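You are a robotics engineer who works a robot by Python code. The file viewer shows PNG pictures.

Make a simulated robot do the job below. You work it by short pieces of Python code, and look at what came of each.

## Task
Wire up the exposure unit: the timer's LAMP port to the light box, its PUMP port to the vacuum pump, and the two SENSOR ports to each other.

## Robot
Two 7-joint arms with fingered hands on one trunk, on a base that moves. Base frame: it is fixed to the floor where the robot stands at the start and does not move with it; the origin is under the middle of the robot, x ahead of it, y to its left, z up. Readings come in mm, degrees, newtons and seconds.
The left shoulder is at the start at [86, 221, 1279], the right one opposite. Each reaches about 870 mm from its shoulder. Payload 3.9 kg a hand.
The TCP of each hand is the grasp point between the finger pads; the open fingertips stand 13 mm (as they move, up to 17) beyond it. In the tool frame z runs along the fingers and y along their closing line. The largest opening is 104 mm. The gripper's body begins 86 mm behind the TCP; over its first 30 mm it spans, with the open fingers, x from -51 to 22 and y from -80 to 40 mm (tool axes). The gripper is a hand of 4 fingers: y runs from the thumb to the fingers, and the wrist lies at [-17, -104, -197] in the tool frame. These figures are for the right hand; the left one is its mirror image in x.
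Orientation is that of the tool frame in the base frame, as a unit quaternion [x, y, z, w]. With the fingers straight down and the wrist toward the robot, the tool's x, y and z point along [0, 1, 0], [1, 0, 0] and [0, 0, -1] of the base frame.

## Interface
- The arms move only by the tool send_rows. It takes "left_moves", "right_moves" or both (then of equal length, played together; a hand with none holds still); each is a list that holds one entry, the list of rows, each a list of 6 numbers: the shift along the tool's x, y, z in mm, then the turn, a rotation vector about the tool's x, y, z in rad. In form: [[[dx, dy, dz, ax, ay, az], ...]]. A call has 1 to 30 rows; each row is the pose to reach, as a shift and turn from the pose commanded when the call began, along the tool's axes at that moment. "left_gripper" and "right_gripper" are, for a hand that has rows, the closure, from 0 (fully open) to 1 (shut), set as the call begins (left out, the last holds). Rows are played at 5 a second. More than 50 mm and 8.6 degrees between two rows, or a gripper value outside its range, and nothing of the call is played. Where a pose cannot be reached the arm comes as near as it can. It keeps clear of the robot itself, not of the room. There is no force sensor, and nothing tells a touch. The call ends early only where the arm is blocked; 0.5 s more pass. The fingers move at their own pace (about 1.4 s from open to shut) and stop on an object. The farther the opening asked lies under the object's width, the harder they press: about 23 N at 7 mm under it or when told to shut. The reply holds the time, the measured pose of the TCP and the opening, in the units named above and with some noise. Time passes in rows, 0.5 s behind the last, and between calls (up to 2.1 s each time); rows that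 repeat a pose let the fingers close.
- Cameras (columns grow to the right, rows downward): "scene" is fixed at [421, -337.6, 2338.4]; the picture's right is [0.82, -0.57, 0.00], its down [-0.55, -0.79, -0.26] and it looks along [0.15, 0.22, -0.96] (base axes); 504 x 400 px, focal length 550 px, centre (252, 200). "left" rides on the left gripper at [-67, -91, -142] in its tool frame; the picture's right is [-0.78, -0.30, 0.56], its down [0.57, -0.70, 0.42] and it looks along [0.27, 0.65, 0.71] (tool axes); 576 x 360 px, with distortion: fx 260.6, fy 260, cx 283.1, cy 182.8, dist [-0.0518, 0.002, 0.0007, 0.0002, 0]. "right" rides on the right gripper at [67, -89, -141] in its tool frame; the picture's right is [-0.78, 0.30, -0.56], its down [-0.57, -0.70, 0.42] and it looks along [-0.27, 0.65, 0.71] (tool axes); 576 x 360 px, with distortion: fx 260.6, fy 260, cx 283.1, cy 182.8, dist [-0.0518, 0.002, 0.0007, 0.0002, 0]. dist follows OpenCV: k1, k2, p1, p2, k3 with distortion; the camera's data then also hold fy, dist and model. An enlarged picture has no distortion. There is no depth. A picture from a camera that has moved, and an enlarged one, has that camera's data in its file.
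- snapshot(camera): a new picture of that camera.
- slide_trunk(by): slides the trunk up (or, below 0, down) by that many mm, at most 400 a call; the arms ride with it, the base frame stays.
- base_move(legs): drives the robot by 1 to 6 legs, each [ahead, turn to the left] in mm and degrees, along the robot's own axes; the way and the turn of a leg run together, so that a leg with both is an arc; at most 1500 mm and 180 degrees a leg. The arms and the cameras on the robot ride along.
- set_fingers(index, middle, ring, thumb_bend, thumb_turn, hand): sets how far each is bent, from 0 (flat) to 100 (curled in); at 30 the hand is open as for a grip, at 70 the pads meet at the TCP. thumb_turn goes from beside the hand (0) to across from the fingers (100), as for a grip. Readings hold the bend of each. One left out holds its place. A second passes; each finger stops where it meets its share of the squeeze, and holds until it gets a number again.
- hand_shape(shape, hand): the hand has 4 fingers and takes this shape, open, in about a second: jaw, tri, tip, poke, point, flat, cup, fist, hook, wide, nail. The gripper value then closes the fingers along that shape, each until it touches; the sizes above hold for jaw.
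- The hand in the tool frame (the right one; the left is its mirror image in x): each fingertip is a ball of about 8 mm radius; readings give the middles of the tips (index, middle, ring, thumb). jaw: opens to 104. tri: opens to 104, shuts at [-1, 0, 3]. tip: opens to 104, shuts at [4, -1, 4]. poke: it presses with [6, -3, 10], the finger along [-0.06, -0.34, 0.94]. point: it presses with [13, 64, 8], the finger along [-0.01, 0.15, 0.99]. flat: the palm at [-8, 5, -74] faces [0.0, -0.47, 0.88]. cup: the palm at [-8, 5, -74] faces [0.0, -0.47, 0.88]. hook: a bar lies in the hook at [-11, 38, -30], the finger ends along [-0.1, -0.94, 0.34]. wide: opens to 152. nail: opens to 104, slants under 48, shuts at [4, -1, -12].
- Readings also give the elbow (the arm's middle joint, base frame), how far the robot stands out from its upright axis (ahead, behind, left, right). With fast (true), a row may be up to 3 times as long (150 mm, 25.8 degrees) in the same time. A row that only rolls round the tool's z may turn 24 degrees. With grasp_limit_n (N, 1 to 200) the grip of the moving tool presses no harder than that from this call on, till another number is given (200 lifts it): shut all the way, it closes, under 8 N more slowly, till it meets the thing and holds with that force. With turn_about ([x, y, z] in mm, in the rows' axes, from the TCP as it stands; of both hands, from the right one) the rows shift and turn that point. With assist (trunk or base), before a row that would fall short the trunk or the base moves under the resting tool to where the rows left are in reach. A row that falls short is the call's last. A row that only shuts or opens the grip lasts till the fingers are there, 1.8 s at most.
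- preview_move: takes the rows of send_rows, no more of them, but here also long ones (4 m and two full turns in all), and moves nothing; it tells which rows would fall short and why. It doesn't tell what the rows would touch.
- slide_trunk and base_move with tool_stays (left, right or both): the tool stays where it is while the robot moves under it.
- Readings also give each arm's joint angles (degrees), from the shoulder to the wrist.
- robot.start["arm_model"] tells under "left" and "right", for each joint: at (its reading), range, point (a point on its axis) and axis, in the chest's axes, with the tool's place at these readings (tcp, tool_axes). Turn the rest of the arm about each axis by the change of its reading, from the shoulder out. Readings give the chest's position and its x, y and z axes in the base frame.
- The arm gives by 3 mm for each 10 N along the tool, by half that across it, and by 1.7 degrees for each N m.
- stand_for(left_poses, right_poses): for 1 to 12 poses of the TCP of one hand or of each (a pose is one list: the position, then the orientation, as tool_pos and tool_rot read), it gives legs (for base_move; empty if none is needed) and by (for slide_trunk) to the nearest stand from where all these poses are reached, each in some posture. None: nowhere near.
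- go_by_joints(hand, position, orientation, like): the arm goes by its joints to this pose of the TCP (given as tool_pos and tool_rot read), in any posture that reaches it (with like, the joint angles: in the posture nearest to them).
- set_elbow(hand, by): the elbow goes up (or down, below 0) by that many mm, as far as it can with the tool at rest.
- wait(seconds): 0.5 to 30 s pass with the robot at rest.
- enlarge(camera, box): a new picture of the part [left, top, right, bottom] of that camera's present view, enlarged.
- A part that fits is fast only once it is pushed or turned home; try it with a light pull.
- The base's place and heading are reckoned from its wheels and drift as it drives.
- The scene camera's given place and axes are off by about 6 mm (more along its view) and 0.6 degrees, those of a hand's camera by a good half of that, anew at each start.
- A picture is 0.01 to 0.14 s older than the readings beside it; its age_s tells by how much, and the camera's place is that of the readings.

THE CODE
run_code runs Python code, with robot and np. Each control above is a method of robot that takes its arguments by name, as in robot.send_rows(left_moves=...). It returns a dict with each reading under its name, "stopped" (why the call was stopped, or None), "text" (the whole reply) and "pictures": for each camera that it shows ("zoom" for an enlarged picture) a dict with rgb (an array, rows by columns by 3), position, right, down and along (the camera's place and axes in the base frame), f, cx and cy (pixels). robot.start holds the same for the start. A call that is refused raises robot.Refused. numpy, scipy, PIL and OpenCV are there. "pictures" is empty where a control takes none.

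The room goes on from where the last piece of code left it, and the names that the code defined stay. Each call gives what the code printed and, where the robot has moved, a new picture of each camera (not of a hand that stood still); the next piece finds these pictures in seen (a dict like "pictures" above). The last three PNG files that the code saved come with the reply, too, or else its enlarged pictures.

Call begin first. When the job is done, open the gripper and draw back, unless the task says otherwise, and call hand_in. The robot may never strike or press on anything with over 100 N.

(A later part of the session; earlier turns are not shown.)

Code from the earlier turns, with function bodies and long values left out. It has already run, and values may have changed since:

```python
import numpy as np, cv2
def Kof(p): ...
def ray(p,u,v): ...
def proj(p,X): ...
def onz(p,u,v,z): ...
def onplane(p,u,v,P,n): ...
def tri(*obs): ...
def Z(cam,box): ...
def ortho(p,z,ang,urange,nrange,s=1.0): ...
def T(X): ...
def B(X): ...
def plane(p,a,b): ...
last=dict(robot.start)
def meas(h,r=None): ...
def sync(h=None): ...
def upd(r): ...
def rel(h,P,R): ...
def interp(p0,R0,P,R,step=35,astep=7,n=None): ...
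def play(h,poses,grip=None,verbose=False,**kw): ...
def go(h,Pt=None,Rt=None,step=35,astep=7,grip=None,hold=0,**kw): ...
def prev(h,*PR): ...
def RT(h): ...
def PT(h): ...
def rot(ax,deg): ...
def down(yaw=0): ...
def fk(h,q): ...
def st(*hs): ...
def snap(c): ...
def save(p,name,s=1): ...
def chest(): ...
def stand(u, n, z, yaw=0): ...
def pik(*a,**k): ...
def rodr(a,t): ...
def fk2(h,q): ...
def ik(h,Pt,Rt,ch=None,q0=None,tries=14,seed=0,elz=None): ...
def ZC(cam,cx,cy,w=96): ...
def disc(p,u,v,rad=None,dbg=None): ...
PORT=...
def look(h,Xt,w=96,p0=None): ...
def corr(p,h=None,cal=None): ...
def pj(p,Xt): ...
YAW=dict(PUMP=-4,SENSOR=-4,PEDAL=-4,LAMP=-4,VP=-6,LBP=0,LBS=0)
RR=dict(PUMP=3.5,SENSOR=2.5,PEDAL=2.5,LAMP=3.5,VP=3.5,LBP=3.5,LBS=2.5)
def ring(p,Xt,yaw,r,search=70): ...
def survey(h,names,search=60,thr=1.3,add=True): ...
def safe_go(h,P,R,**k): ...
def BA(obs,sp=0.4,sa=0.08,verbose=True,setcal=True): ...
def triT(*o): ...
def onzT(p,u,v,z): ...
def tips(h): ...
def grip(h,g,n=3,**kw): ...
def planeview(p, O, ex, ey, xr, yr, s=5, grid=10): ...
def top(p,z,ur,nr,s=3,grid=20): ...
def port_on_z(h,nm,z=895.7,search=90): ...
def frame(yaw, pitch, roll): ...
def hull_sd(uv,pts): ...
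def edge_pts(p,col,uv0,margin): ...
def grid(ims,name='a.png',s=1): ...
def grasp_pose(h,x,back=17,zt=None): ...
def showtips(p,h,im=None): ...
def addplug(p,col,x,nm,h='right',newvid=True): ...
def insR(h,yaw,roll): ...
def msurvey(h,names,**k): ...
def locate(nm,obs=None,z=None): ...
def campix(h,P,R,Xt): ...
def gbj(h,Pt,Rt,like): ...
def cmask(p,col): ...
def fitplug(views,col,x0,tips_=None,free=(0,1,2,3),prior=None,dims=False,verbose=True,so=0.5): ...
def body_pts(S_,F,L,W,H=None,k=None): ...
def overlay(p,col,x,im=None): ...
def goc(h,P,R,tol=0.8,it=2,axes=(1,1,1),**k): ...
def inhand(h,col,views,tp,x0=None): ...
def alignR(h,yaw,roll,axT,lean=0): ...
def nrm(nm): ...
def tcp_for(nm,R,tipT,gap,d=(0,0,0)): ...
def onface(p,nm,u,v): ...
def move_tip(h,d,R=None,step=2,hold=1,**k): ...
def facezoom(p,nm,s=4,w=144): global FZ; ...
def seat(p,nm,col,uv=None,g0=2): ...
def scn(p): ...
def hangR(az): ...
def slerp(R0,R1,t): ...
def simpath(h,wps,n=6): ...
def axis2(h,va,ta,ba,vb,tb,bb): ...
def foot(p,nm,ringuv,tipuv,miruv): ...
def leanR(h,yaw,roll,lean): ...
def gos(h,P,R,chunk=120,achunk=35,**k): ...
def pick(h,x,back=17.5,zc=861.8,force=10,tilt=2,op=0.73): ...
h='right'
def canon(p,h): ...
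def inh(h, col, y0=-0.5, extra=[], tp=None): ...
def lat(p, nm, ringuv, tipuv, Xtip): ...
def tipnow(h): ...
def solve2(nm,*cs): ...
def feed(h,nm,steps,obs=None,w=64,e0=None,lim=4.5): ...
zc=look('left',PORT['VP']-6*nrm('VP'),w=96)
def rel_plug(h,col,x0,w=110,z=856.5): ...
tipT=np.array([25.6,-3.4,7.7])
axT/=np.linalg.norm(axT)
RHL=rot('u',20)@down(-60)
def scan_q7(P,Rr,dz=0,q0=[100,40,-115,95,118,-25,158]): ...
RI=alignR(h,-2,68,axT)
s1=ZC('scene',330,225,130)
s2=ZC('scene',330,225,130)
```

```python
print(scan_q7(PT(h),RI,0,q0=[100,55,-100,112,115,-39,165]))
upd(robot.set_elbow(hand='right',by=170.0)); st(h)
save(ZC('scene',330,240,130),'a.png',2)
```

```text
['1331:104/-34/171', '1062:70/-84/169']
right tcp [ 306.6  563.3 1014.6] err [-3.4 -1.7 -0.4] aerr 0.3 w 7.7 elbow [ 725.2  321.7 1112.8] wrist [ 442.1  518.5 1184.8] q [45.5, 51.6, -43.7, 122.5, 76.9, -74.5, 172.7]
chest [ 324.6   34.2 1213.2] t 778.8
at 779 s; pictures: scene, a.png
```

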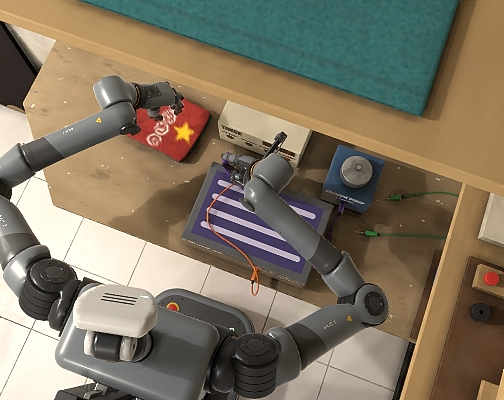

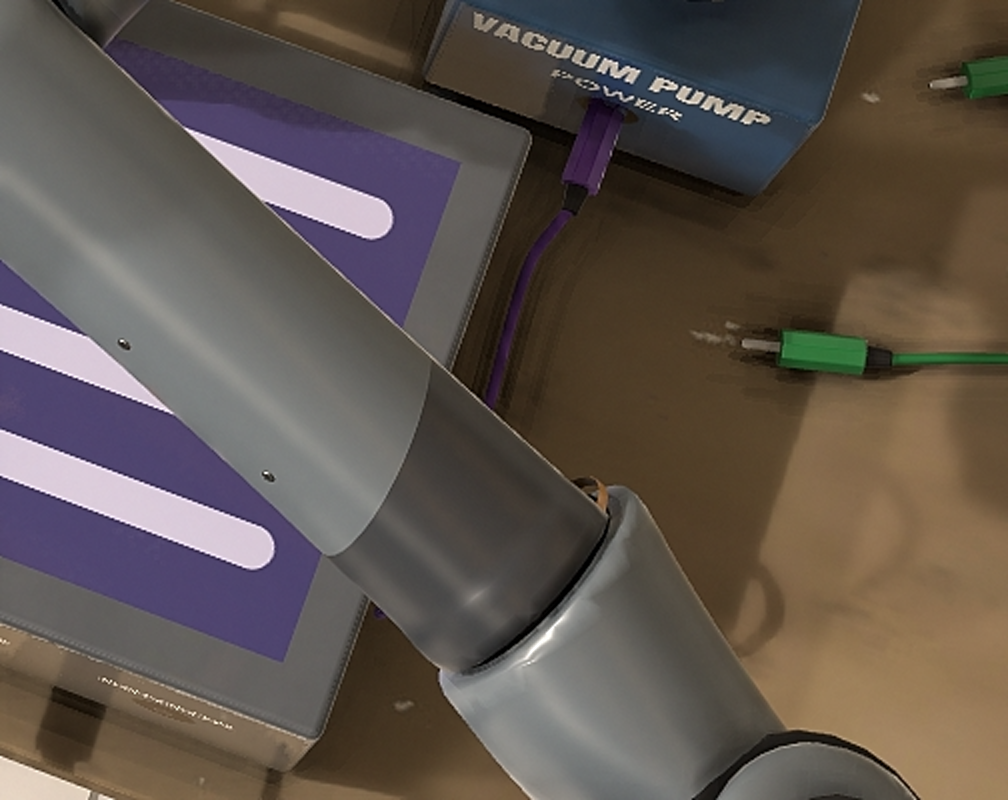

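```python
Ry=rot('z',14)@alignR(h,-2,72,axT)
gos(h,[320,575,1015],Ry,step=8,astep=4)
upd(robot.set_elbow(hand='right',by=170.0)); st(h)
save(ZC('scene',330,240,130),'a.png',2)
```

```text
right tcp [ 317.6  574.6 1014.1] err [-2.4 -0.4 -0.9] aerr 0.5 w 7.7 elbow [ 721.2  325.6 1112.3] wrist [ 471.3  565.8 1174.7] q [46.0, 50.6, -40.2, 112.9, 89.5, -76.2, 149.5]
chest [ 324.8   34.4 1213.2] t 780.0
right tcp [ 316.9  574.9 1013.5] err [-3.1 -0.1 -1.5] aerr 0.5 w 7.7 elbow [ 729.   347.6 1280.3] wrist [ 470.6  564.5 1175.7] q [85.9, 66.2, -86.6, 113.2, 117.0, -46.8, 142.2]
chest [ 324.6   34.3 1213.9] t 781.7
at 782 s; pictures: scene, right, a.png
```

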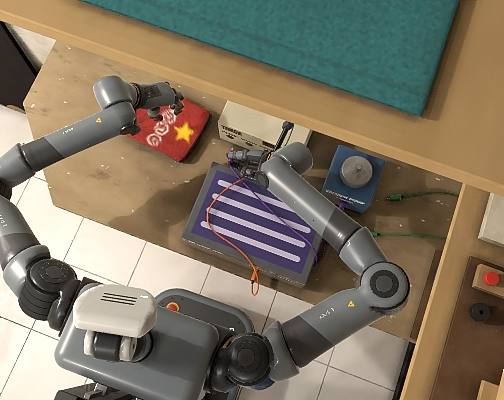

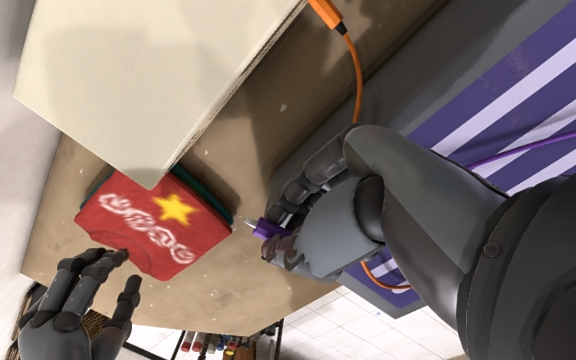

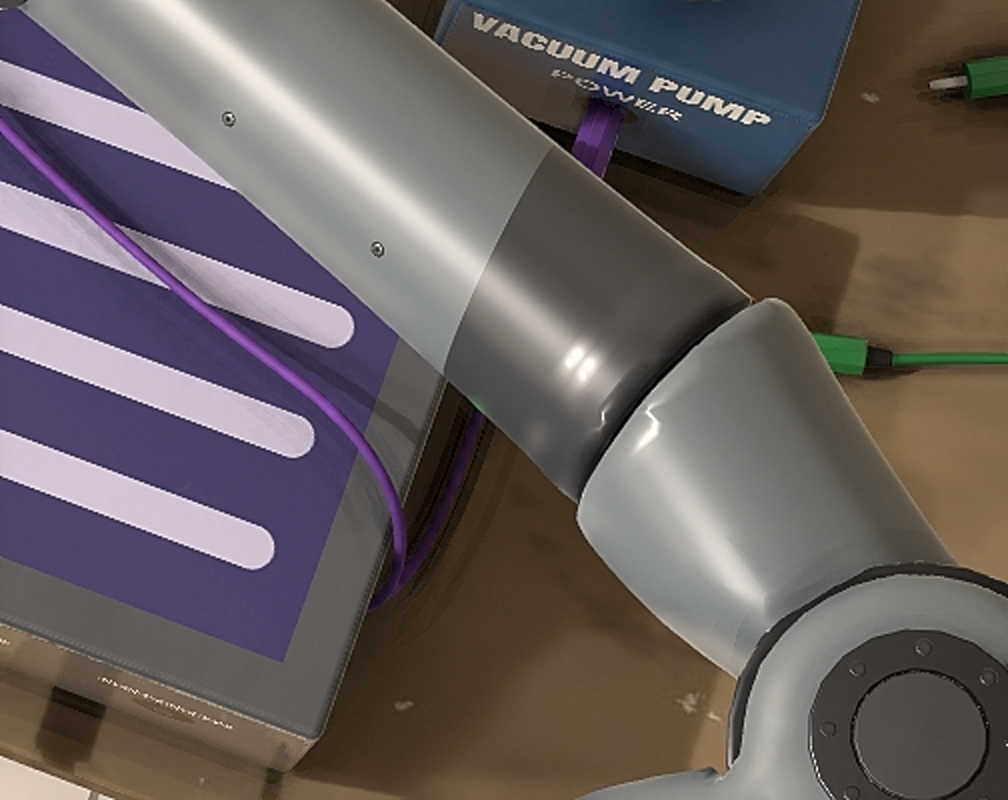

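```python
RI=alignR(h,-2,68,axT); RD=rot('z',4)@RI
pl=snap('left')
for nm in ('PUMP','SENSOR'):
    r=ring(pl,PORT[nm],YAW[nm],RR[nm],20); print(nm,np.round(r,1),onzT(pl,r[0],r[1],898.6),onface(pl,nm,r[0],r[1]))
Pd=tcp_for('PUMP',RD,tipT,10); print(Pd)
print(prev(h,(Pd+[10,-8,100],RD),(Pd+[0,0,60],RD),(Pd,RD),(tcp_for('PUMP',RI,tipT,-9),RI)).split('\n')[0])
gos(h,Pd+[15,-10,105],rot('z',4)@RD,step=10,astep=4)
goc(h,Pd+[0,0,75],RD,step=8,astep=3,hold=1); st(h)
save(ZC('scene',270,180,140),'a.png',2)
```

```text
PUMP [372.5 104.6   1.1   3.2] [266.1 663.7 898.6] [270.3 666.9 893.3]
SENSOR [371.1  66.8   0.1   2.3] [321.6 685.4 898.6] [293.8 666.1 925.3]
[272.7 630.5 898.5]
every row is in reach
right tcp [ 283.   620.1 1002.9] err [-4.7 -0.4 -0.6] aerr 0.3 w 7.7 elbow [ 685.1  378.3 1277.5] wrist [ 425.3  593.4 1174.3] q [90.4, 56.0, -90.6, 103.9, 112.3, -45.8, 151.8]
chest [ 324.9   34.  1211.3] t 783.3
right tcp [272.6 630.3 973. ] err [-2.5 -1.  -1.4] aerr 0.2 w 7.7 elbow [ 670.5  389.  1264.8] wrist [ 410.7  593.6 1144.2] q [89.2, 52.0, -93.5, 101.9, 107.3, -41.2, 158.5]
chest [ 325.1   33.9 1211.3] t 785.3
at 785 s; pictures: scene, right, a.png
```

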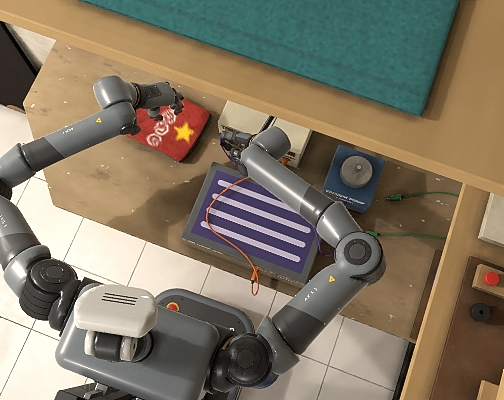

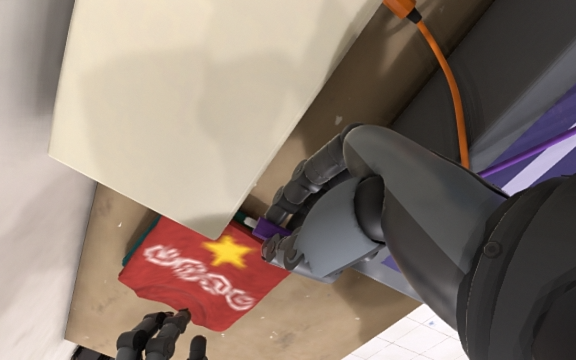

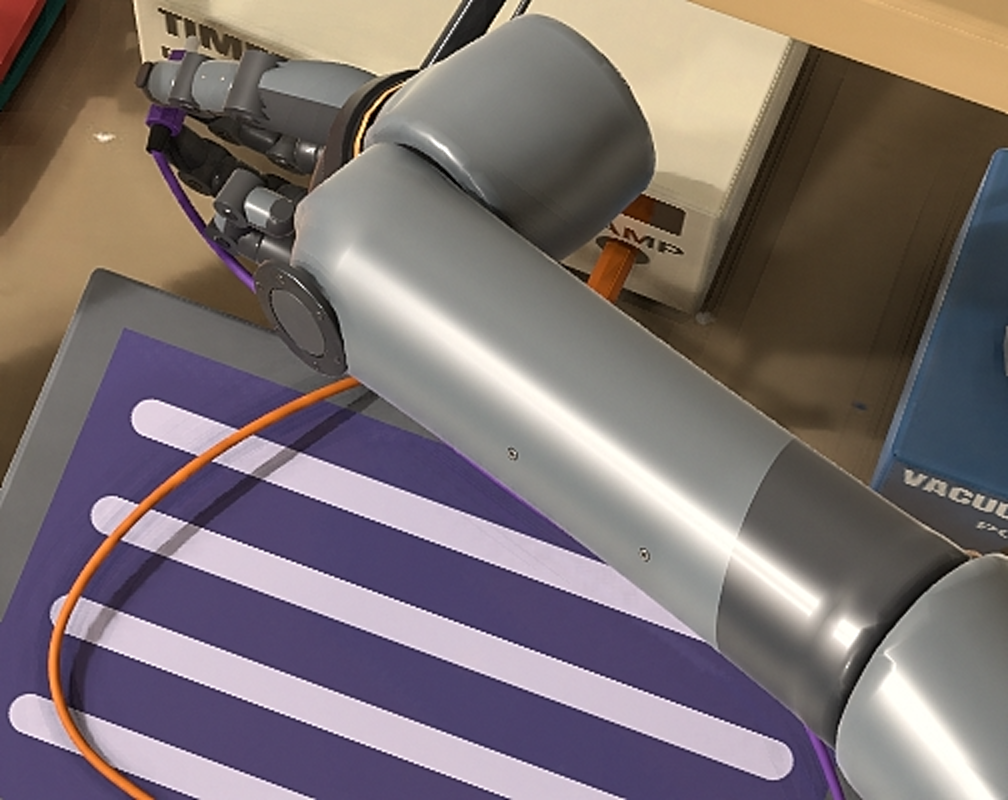

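```python
ims=[]
for dz in (50,25,0):
    go(h,PT(h)*[1,1,0]+[0,0,Pd[2]+dz+0.8],RD,step=5,hold=1); st(h)
    e=T(meas(h)[0])-PT(h); ims.append(ZC('left',430,90,260))
    if e[2]>2.5 or abs(e[1])>3.5: break
tips(h); grid(ims,'a.png')
```

```text
right tcp [272.2 629.6 948. ] err [-2.9 -1.7 -1.3] aerr 0.2 w 7.7 elbow [ 666.5  392.1 1254.1] wrist [ 410.9  593.7 1119.8] q [87.1, 50.5, -94.6, 100.7, 105.4, -39.2, 158.3]
chest [ 325.1   34.  1211.3] t 786.9
right tcp [271.3 629.8 923.9] err [-3.9 -1.5 -0.4] aerr 0.2 w 7.7 elbow [ 662.8  395.2 1240.2] wrist [ 411.1  593.5 1094.4] q [84.8, 48.8, -95.6, 99.1, 103.5, -37.3, 158.0]
chest [ 325.    33.9 1211.3] t 788.4
right tcp [270.8 629.1 897.7] err [-4.3 -2.2 -1.6] aerr 0.2 w 7.7 elbow [ 656.   400.  1231.1] wrist [ 410.   593.5 1069.2] q [82.9, 46.5, -97.3, 96.8, 102.3, -34.8, 157.2]
chest [ 324.9   34.1 1213.8] t 790.0
tri 7.7 [68.0, 68.0, 100.0, 66.0, 100.0] [[7.9, 10.4, 4.3], [-11.3, 10.8, 3.9], [-30.8, -4.0, -64.1], [0.4, -13.5, 3.6]]
at 790 s; pictures: scene, right, a.png
```

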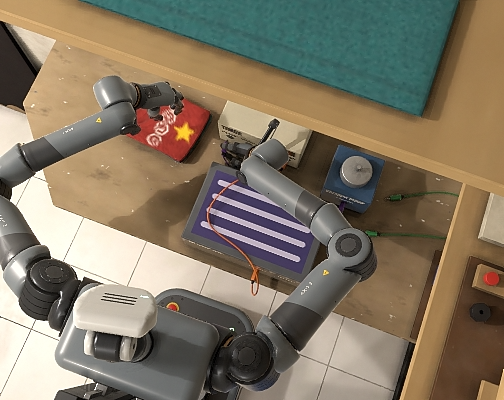

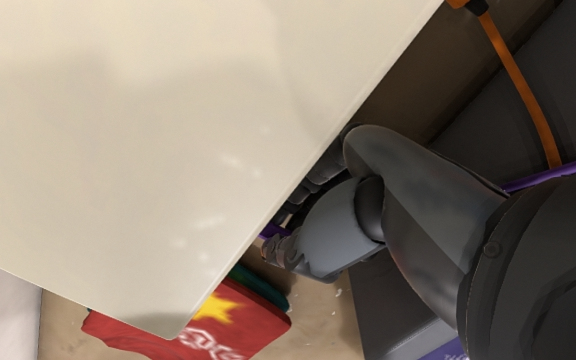

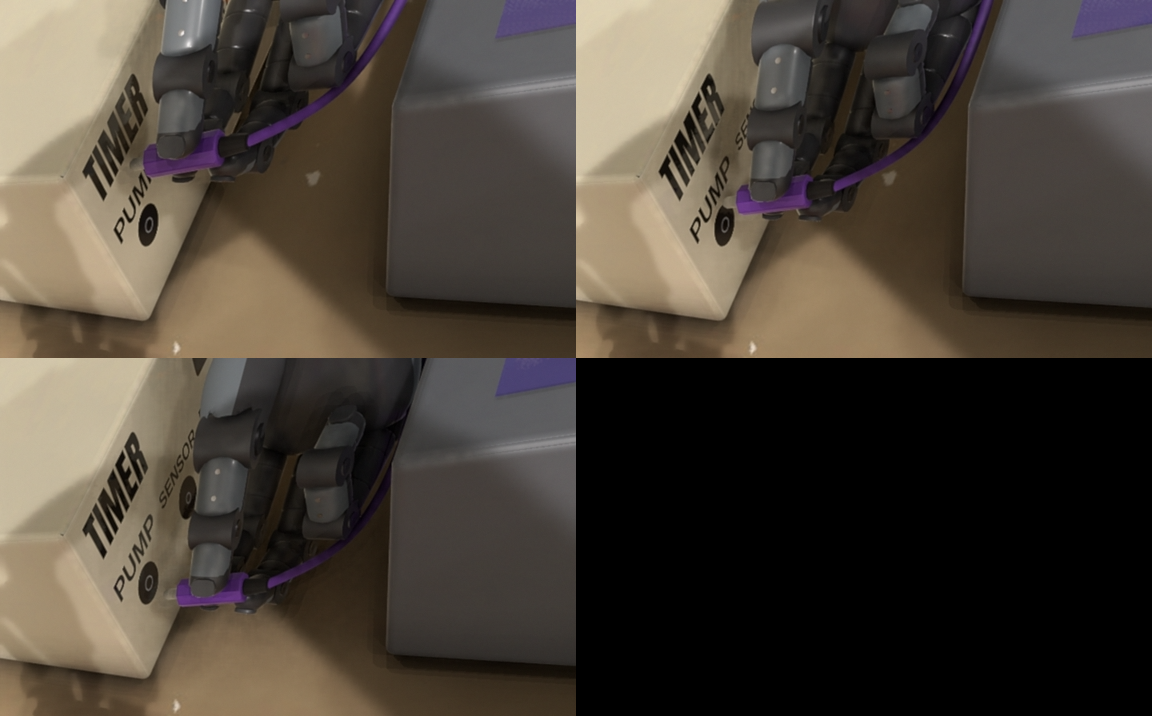

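```python
Pg=tcp_for('PUMP',RI,tipT,5.5)
goc(h,Pg,RI,step=2,astep=1.5,hold=1); st(h); X1=tipnow(h); print(X1)
def zface(obs,nm,w=64,d=4,name='a.png'):
    z=look(obs,PORT[nm]-d*nrm(nm),w=w); im=z['rgb'].astype(np.float32); lo=np.percentile(im,1); im=np.clip(((im-lo).clip(0)/(np.percentile(im,99.5)-lo))*255,0,255).astype(np.uint8); save(im,name,2); return z
zl=zface('left','PUMP')
```

```text
right tcp [271.2 633.1 898.7] err [-1.7 -2.3 -0.9] aerr 0.1 w 7.7 elbow [ 656.2  394.8 1234.8] wrist [ 406.5  587.9 1070.1] q [84.2, 46.5, -99.4, 98.2, 98.5, -32.5, 165.1]
chest [ 324.9   34.1 1213.8] t 792.7
[268.3 659.9 898.8]
at 793 s; pictures: scene, right, a.png
```

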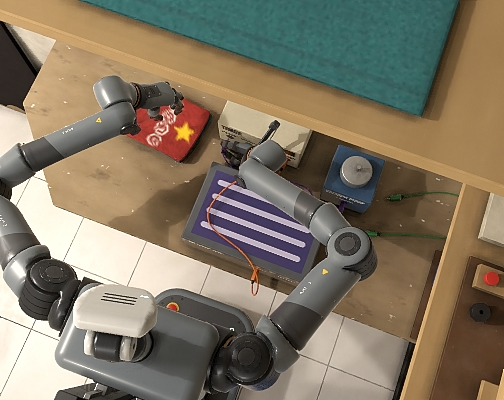

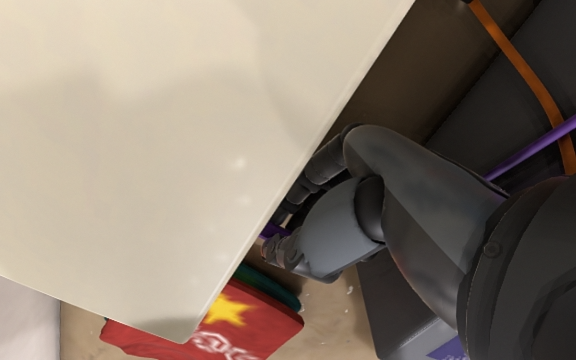

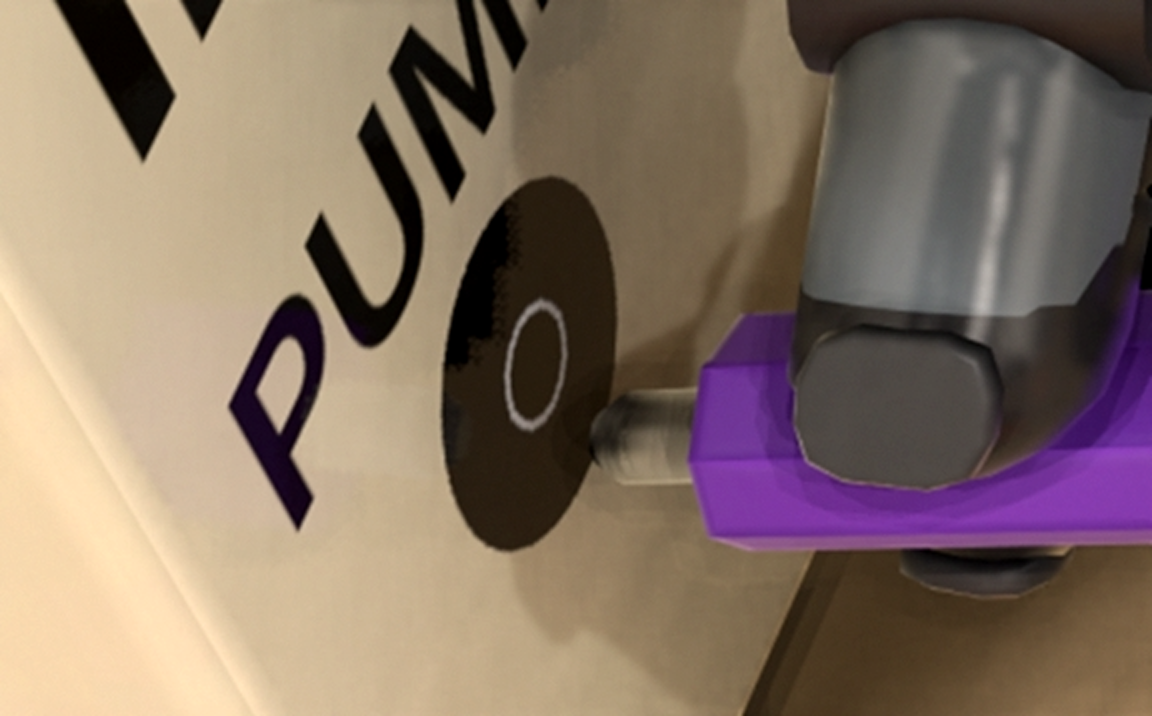

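```python
d=foot(zl,'PUMP',(529.5/2,364/2),(592/2,440/2),(466/2,432/2))
go(h,PT(h)-d,RI,step=1.5,hold=2); st(h); X1=tipnow(h); print(X1)
zl=zface('left','PUMP')
```

```text
foot-port [-2.8  0.1 -3.4]
right tcp [272.2 635.1 901.2] err [-3.5 -0.2 -1.8] aerr 0.2 w 7.7 elbow [ 655.   399.1 1239.4] wrist [ 408.   588.6 1073. ] q [84.3, 46.9, -99.1, 98.4, 98.9, -32.9, 164.8]
chest [ 324.9   34.1 1213.8] t 793.8
[269.3 661.9 901.3]
at 794 s; pictures: scene, right, a.png
```

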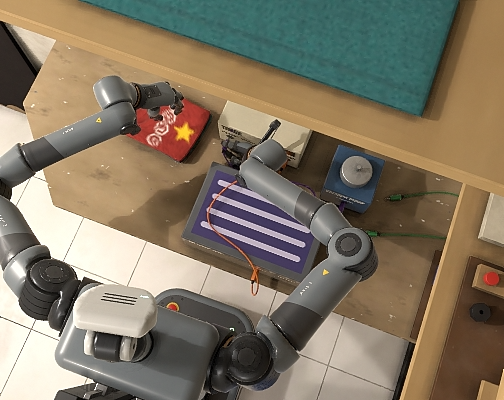

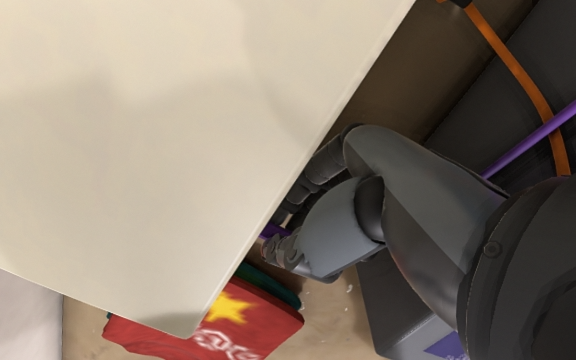

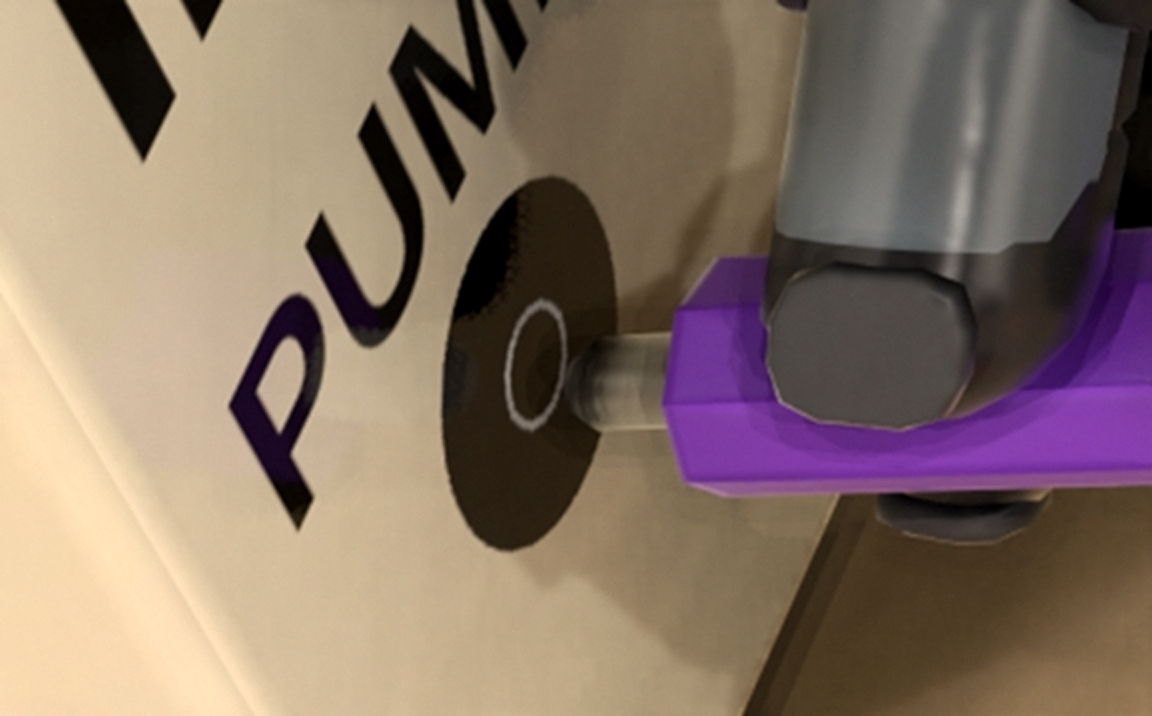

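```python
def enh(obs,nm,box,n=3,w=64,d=4,name='a.png',s=5,hi=60):
    zs=[look(obs,PORT[nm]-d*nrm(nm),w=w) for i in range(n)]
    im=np.mean([z['rgb'].astype(np.float32) for z in zs],0); x0,y0,x1,y1=box; c=im[y0:y1,x0:x1]
    lo=np.percentile(c,1); c=np.clip((c-lo)/(np.percentile(c,hi)-lo),0,1)**0.8*255
    c=cv2.resize(c.astype(np.uint8),None,fx=s,fy=s,interpolation=cv2.INTER_CUBIC)
    for x in range((x0//10+1)*10,x1,10): a=int((x-x0+.5)*s); cv2.line(c,(a,0),(a,8),(255,0,0),1); cv2.putText(c,str(x),(a+2,20),0,0.4,(255,0,0),1)
    for y in range((y0//10+1)*10,y1,10): a=int((y-y0+.5)*s); cv2.line(c,(0,a),(8,a),(255,0,0),1); cv2.putText(c,str(y),(10,a+5),0,0.4,(255,0,0),1)
    save(c,name); return zs[0]
zl=enh('left','PUMP',(205,130,345,240),s=8,hi=45)
```

```text
at 794 s; pictures: a.png
```

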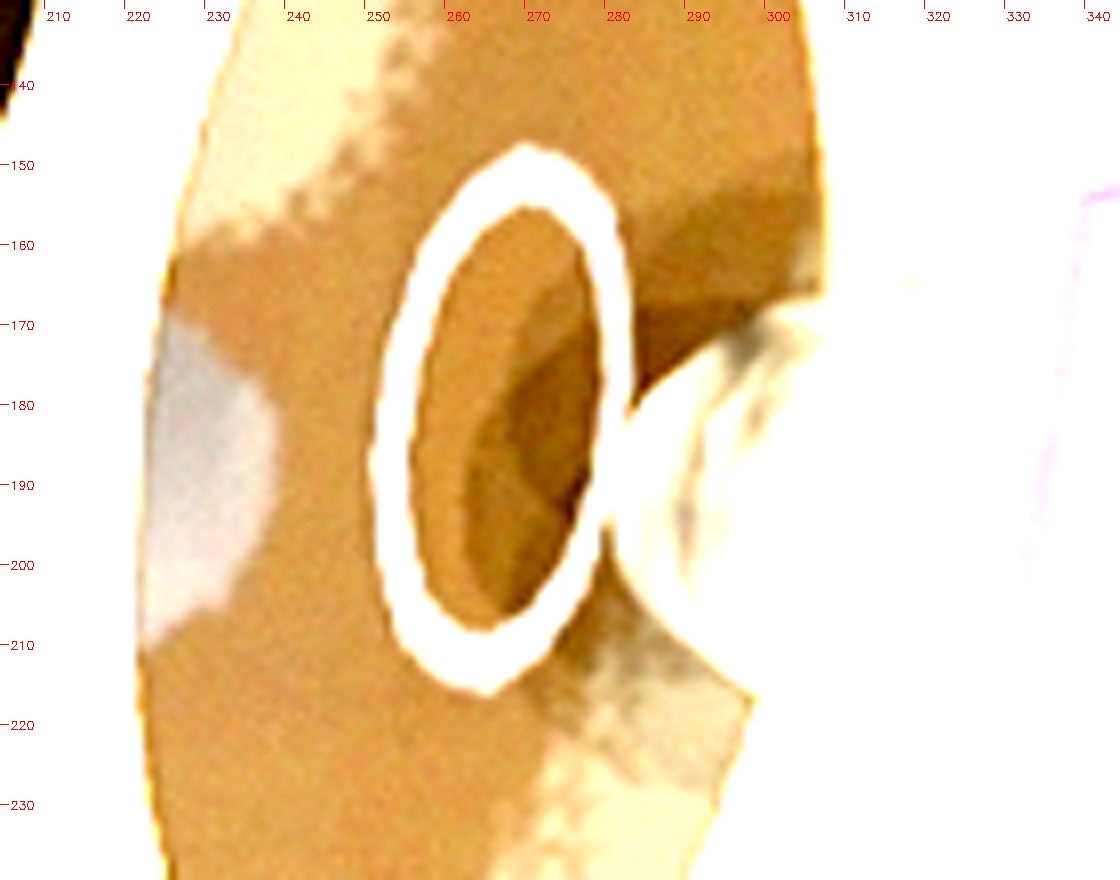

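```python
d=foot(zl,'PUMP',(264.7,182),(280.5,192),(239.5,187.5))
go(h,PT(h)-d+0.8*nrm('PUMP'),RI,step=1.5,hold=2); st(h); X1=tipnow(h); print(X1)
zl=enh('left','PUMP',(205,130,345,240),s=8,hi=50)
```

```text
foot-port [-1.3  0.   0.2]
right tcp [274.7 635.7 901.9] err [-2.4 -0.4 -0.9] aerr 0.3 w 7.7 elbow [ 655.2  395.5 1236.1] wrist [ 410.6  589.7 1073. ] q [84.1, 47.2, -98.9, 98.3, 99.1, -33.0, 164.3]
chest [ 324.8   34.1 1213.8] t 794.7
[271.8 662.5 902. ]
at 795 s; pictures: scene, a.png
```

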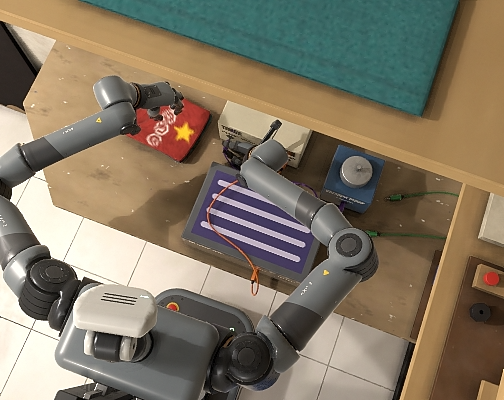

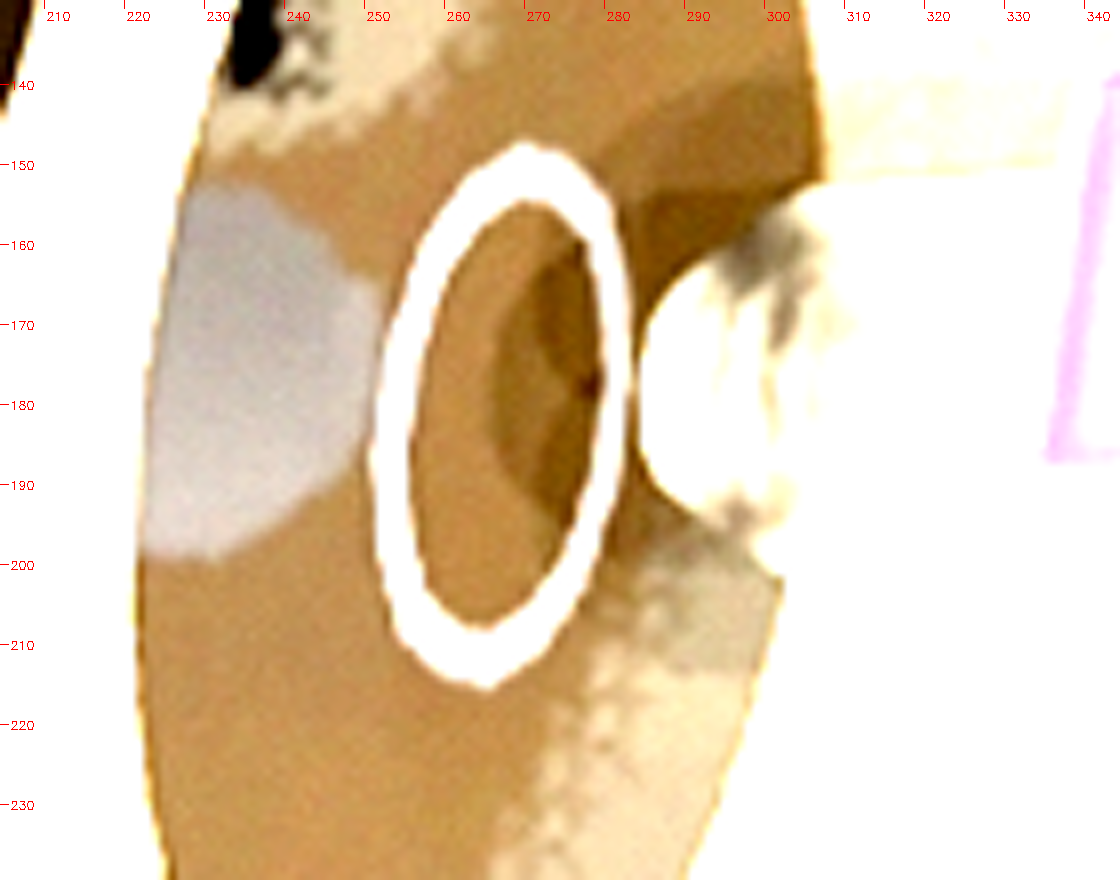

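```python
print(foot(zl,'PUMP',(265.5,182),(284.5,178),(252,175.5)))
go(h,PT(h)+[-0.6,0,0],RI,hold=1); E0=np.array([-2.6,-0.6,-1.1])
ims=feed(h,'PUMP',[2.5,2,1.5,1.5],obs='left',e0=E0,lim=2.5); grid(ims,'a.png')
```

```text
foot-port [ 0.8 -0.  -0.1]
[ 0.8 -0.  -0.1]
step 2.5 tcp [274.1 636.9 901.4] de [ 0.1 -1.  -0.3] along -1.0 w 
step 2.0 tcp [274.7 638.4 902.3] de [ 0.7 -1.5  0.6] along -1.5 w 
step 1.5 tcp [274.  640.2 902.5] de [-0.1 -1.3  0.8] along -1.3 w 
step 1.5 tcp [273.9 640.8 902.8] de [-0.2 -2.2  1.1] along -2.2 w
at 798 s; pictures: scene, right, a.png
```

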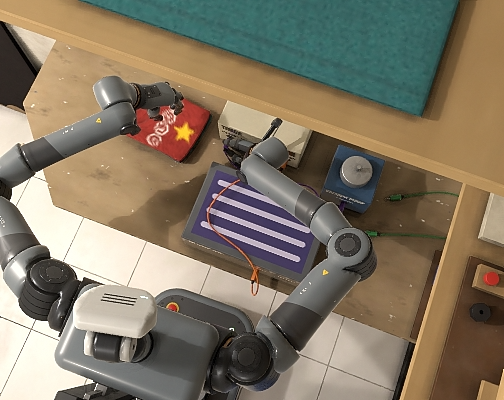

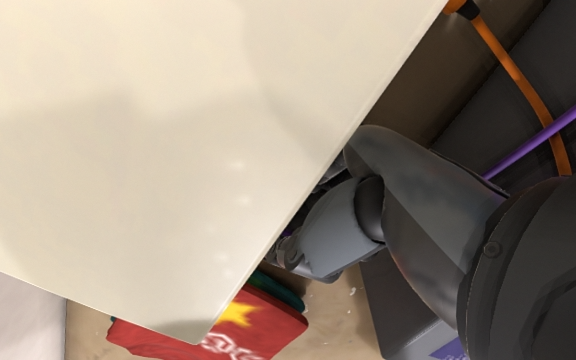

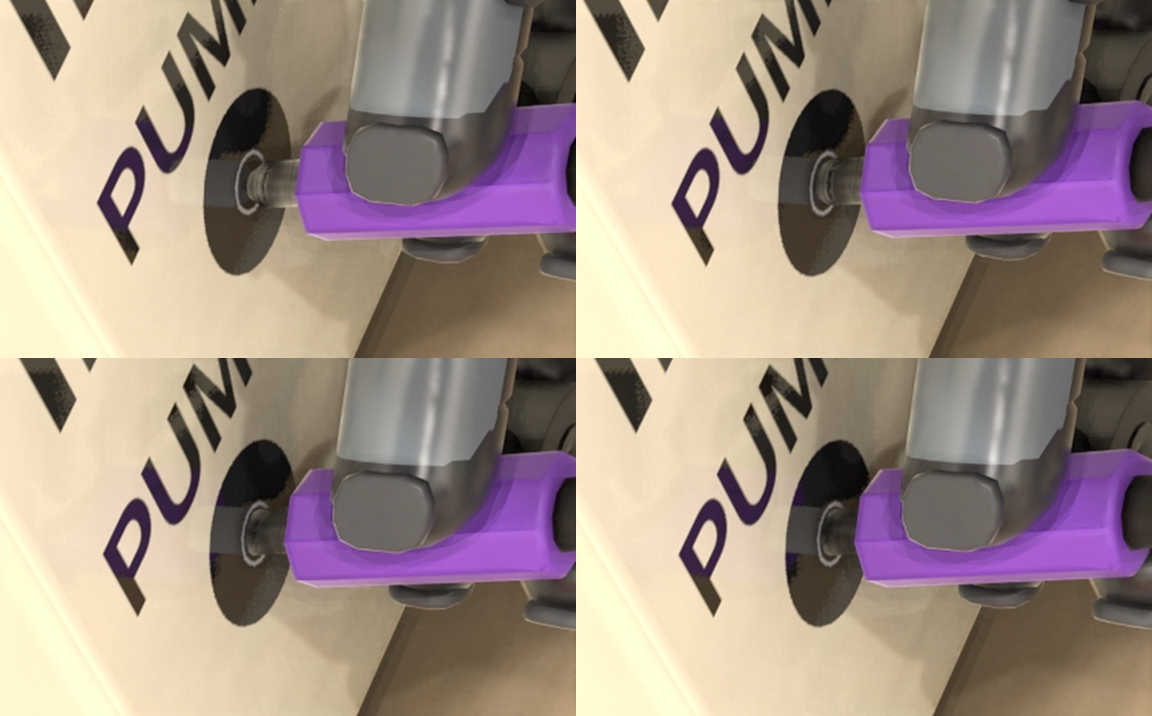

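```python
def press(h_,R_,zs,lim=5.0):
    for z_ in zs:
        go(h_,PT(h_)*[1,1,0]+[0,0,z_],R_,step=3,hold=1); e=T(meas(h_)[0])-PT(h_); print(PT(h_),e)
        if e[2]>lim: break
gos('left',[120,660,1050],down(-45),grip=1.0,grasp_limit_n=200)
gos('left',[255,735,1035],RHL,step=25)
goc('left',[258,738,1002],RHL,step=10,hold=1,axes=(1,1,0)); st('left'); za=snap('left')
press('left',RHL,(994,990,987,984,981.5,979.5),lim=5.2)
zc=look('left',PORT['PUMP']-8*nrm('PUMP'),w=80); grid([za,zc],'a.png'); st(h)
```

```text
left tcp [ 120.1  661.1 1050.5] err [0.1 1.1 0.5] aerr 0.4 w 0.0 elbow [-123.9  294.7 1190.1] wrist [  34.1  600.2 1247.1] q [56.3, 66.5, -44.3, 102.1, 86.7, -63.1, -2.9]
chest [ 324.7   34.2 1213.1] t 799.8
left tcp [ 257.3  735.7 1035.8] err [2.3 0.7 0.8] aerr 0.4 w 0.0 elbow [ -51.2  350.8 1158.6] wrist [ 156.7  634.1 1205.8] q [62.4, 47.0, -53.5, 92.5, 68.4, -48.4, -12.2]
chest [ 324.9   34.3 1213.6] t 802.7
left tcp [ 257.7  737.7 1002.8] err [ 1.6 -0.6  0.8] aerr 0.4 w 0.0 elbow [ -47.7  350.8 1146.5] wrist [ 157.7  636.7 1173.6] q [60.1, 45.3, -54.8, 90.7, 66.1, -45.5, -12.9]
chest [ 324.8   34.3 1213.6] t 804.4
[256.2 738.3 994. ] [2.8 1.2 0. ]
[256.2 738.3 990. ] [ 2.4 -0.1  1.9]
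[256.2 738.3 987. ] [ 0.9 -0.6  1.6]
[256.2 738.3 984. ] [ 1.2 -0.7  4.4]
[256.2 738.3 981.5] [ 1.3 -0.5  6.8]
Traceback (most recent call last):
  File "code217", line 9, in <module>
    zc=look('left',PORT['PUMP']-8*nrm('PUMP'),w=80); grid([za,zc],'a.png'); st(h)
                                                     ~~~~^^^^^^^^^^^^^^^^^
  File "code48", line 60, in grid
    save(np.vstack([np.hstack(ims[i:i+2]) for i in range(0,len(ims),2)]),name,s)
                    ~~~~~~~~~^^^^^^^^^^^^
ValueError: all the input array dimensions except for the concatenation axis must match exactly, but along dimension 0, the array at index 0 has size 360 and the array at index 1 has size 358
at 808 s; pictures: scene, left, 1497_zoom.png
```

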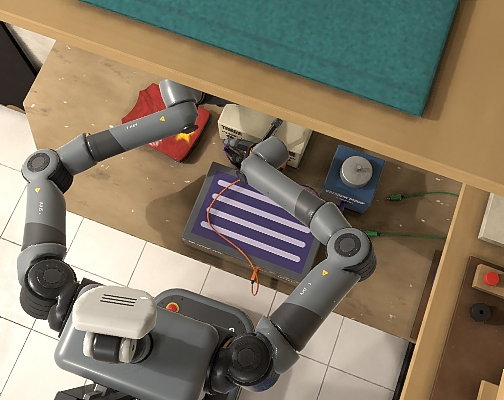

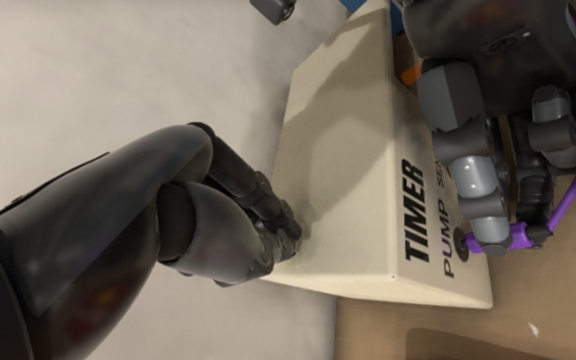

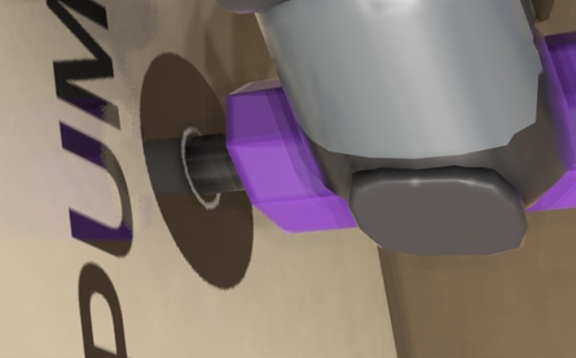

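```python
def grid(ims,name='a.png',s=1):
    ims=[(i['rgb'] if isinstance(i,dict) else i) for i in ims if i is not None]
    H=min(i.shape[0] for i in ims); W=min(i.shape[1] for i in ims); ims=[i[:H,:W] for i in ims]
    if len(ims)%2 and len(ims)>1: ims.append(ims[0]*0)
    save(np.vstack([np.hstack(ims[i:i+2]) for i in range(0,len(ims),2)]),name,s)
press('left',RHL,(980,))
grip(h,1.0,n=3,grasp_limit_n=200); st(h); tips(h)
ims=feed(h,'PUMP',[2,2,2,2],obs='left',w=96,e0=E0,lim=8); grid(ims,'a.png'); tips(h); st('left')
```

```text
[256.2 738.3 980. ] [ 1.4 -0.5  8.3]
right tcp [274.3 642.1 903. ] err [-2.4 -1.5  0.2] aerr 0.4 w 7.0 elbow [ 654.3  397.8 1233.7] wrist [ 411.   596.3 1073.4] q [83.5, 46.3, -97.9, 96.1, 100.5, -34.1, 162.3]
chest [ 325.4   32.7 1214. ] t 808.7
tri 7.0 [68.0, 68.0, 100.0, 67.0, 100.0] [[8.2, 10.8, 3.6], [-11.5, 11.2, 3.3], [-30.8, -4.0, -64.1], [-1.0, -13.8, 3.4]]
step 2.0 tcp [274.3 642.5 902.7] de [ 0.1 -2.5  1. ] along -2.5 w 
step 2.0 tcp [274.7 642.3 902.8] de [ 0.5 -4.7  1.1] along -4.6 w 
step 2.0 tcp [275.7 644.6 901.6] de [ 1.3 -4.4 -0.1] along -4.3 w 
step 2.0 tcp [275.5 645.2 901.9] de [ 1.1 -5.8  0.2] along -5.7 w 
tri 6.7 [68.0, 67.0, 100.0, 67.0, 100.0] [[8.2, 10.8, 3.6], [-11.0, 12.2, 4.5], [-30.8, -4.0, -64.1], [-2.2, -12.1, 4.0]]
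left tcp [257.6 737.6 988.4] err [ 1.4 -0.7  8.4] aerr 0.9 w 0.0 elbow [ -45.5  353.5 1136.4] wrist [ 157.   633.8 1157.8] q [58.5, 44.7, -55.2, 90.1, 64.7, -43.6, -13.2]
chest [ 325.6   31.8 1214. ] t 811.6
at 812 s; pictures: scene, a.png
```

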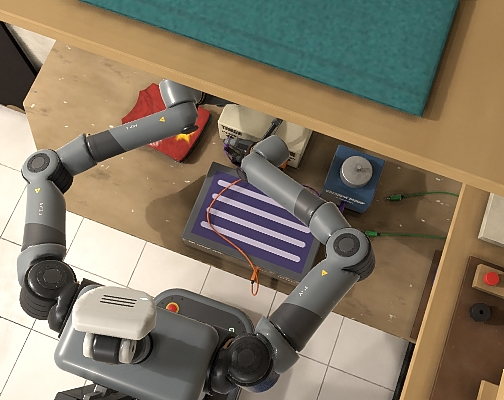

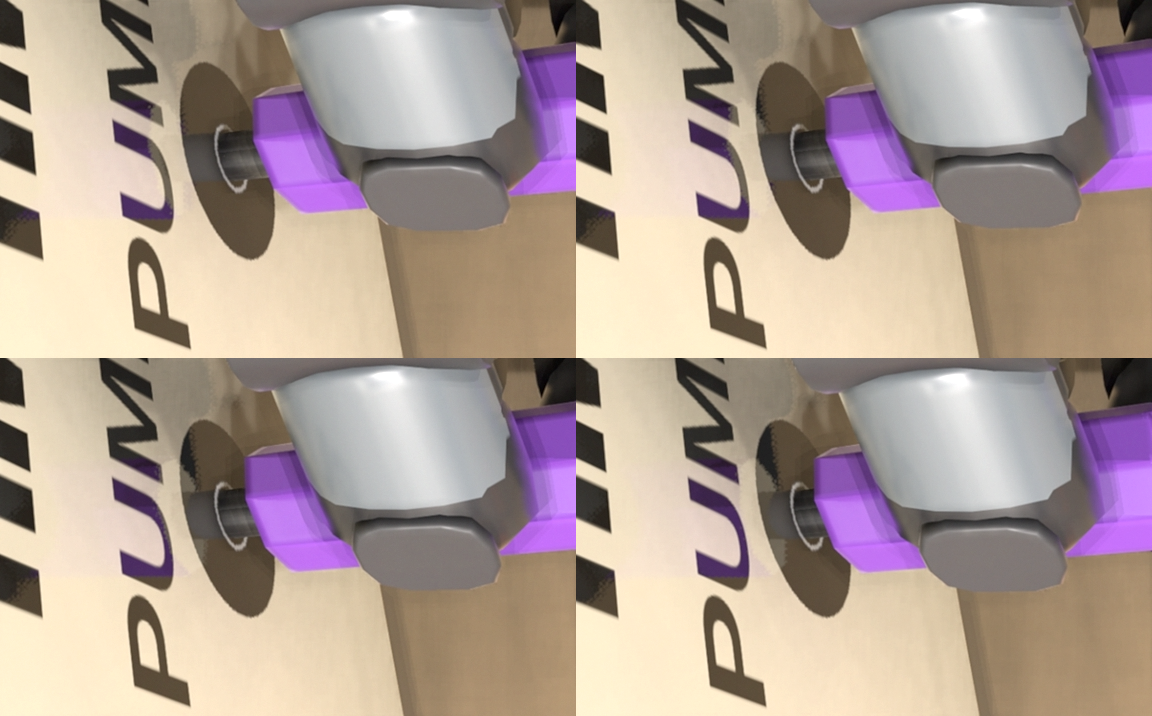

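```python
go(h,PT(h)+[0.6,0,0],RI)
ims=feed(h,'PUMP',[2,2,2,1.5],obs='left',w=96,e0=E0,lim=9.5); grid(ims,'a.png'); tips(h); st('left')
```

```text
step 2.0 tcp [275.9 646.9 901. ] de [ 0.8 -6.1 -0.7] along -6.1 w 
step 2.0 tcp [276.5 649.  901.3] de [ 1.4 -6.  -0.4] along -5.9 w 
step 2.0 tcp [276.3 649.6 900.9] de [ 1.1 -7.4 -0.8] along -7.3 w 
step 1.5 tcp [275.7 650.4 901.5] de [ 0.4 -8.1 -0.2] along -8.0 w 
tri 6.3 [69.0, 66.0, 100.0, 67.0, 100.0] [[7.9, 11.3, 4.2], [-11.0, 12.2, 4.5], [-30.8, -4.0, -64.1], [-2.9, -11.5, 1.8]]
left tcp [256.8 738.1 988. ] err [ 0.6 -0.2  8. ] aerr 0.9 w 0.0 elbow [ -45.5  353.5 1136.4] wrist [ 156.8  633.3 1158.8] q [58.5, 44.6, -55.2, 90.0, 64.7, -43.6, -13.2]
chest [ 325.2   31.  1215.1] t 815.0
at 815 s; pictures: scene, right, a.png
```

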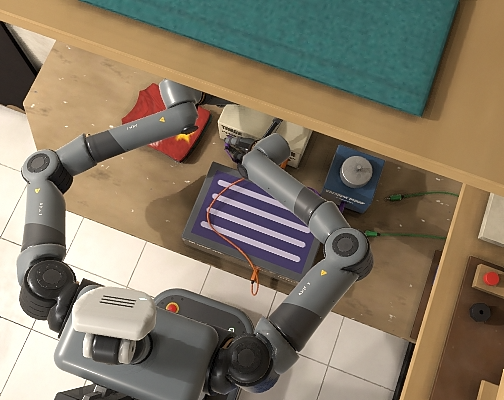

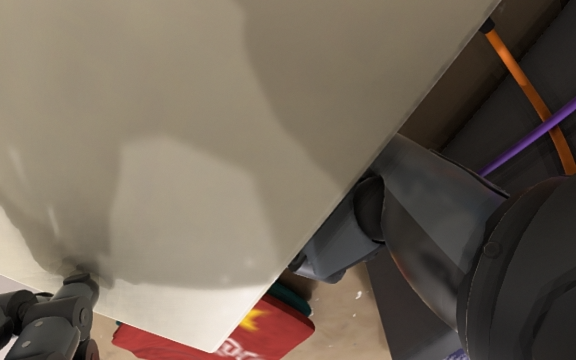

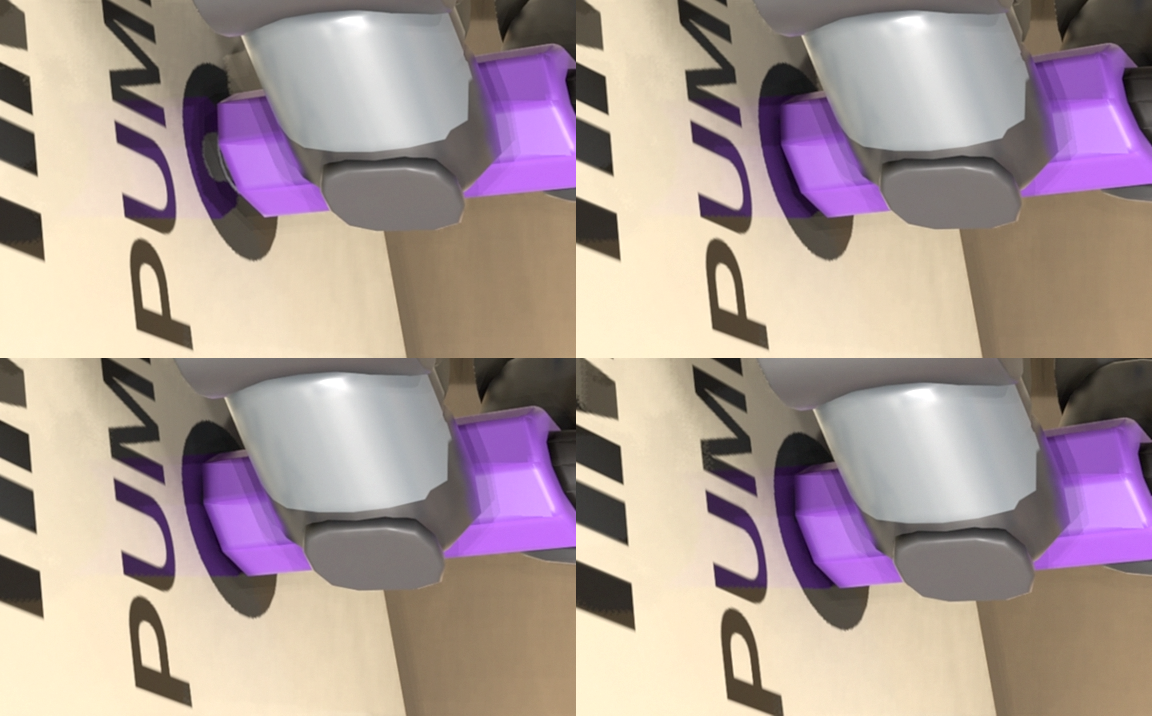

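```python
a_=nrm('PUMP')
go(h,PT(h)-9.5*a_,RI,step=2,hold=1); st(h)
go(h,PT(h)-2*a_,RI,step=1,hold=2); st(h); z=look('left',PORT['PUMP']-6*a_,w=80)
go(h,PT(h)+2*a_,RI,step=1,hold=1)
grip(h,0.76,n=4); go(h,PT(h)-3*a_,RI)
go(h,PT(h)-21*RI[:,2],RI,step=5,hold=1); st(h)
z2=look('left',PORT['PUMP']-14*a_,w=96); z3=snap('left')
grid([z,z2,z3],'a.png')
```

```text
right tcp [275.5 648.4 901.8] err [-2.1 -1.2 -1. ] aerr 0.3 w 6.1 elbow [ 651.   396.1 1228. ] wrist [ 410.7  602.2 1073.9] q [82.8, 45.7, -96.8, 94.3, 101.2, -35.0, 160.8]
chest [ 324.4   31.9 1214.7] t 816.5
right tcp [275.5 647.9 902.2] err [-2.   0.3 -0.6] aerr 0.3 w 6.0 elbow [ 653.   400.2 1229.3] wrist [ 410.3  601.4 1074.1] q [82.9, 45.8, -96.9, 94.6, 101.0, -34.8, 161.1]
chest [ 324.3   32.2 1214.6] t 817.6
right tcp [293.3 641.7 909.6] err [-3.1 -0.8 -1.1] aerr 0.1 w 26.0 elbow [ 668.3  392.3 1239.9] wrist [ 428.7  595.3 1080.8] q [83.0, 49.4, -97.4, 97.8, 101.5, -34.6, 160.1]
chest [ 324.2   32.  1217.9] t 822.4
at 822 s; pictures: scene, right, a.png
```

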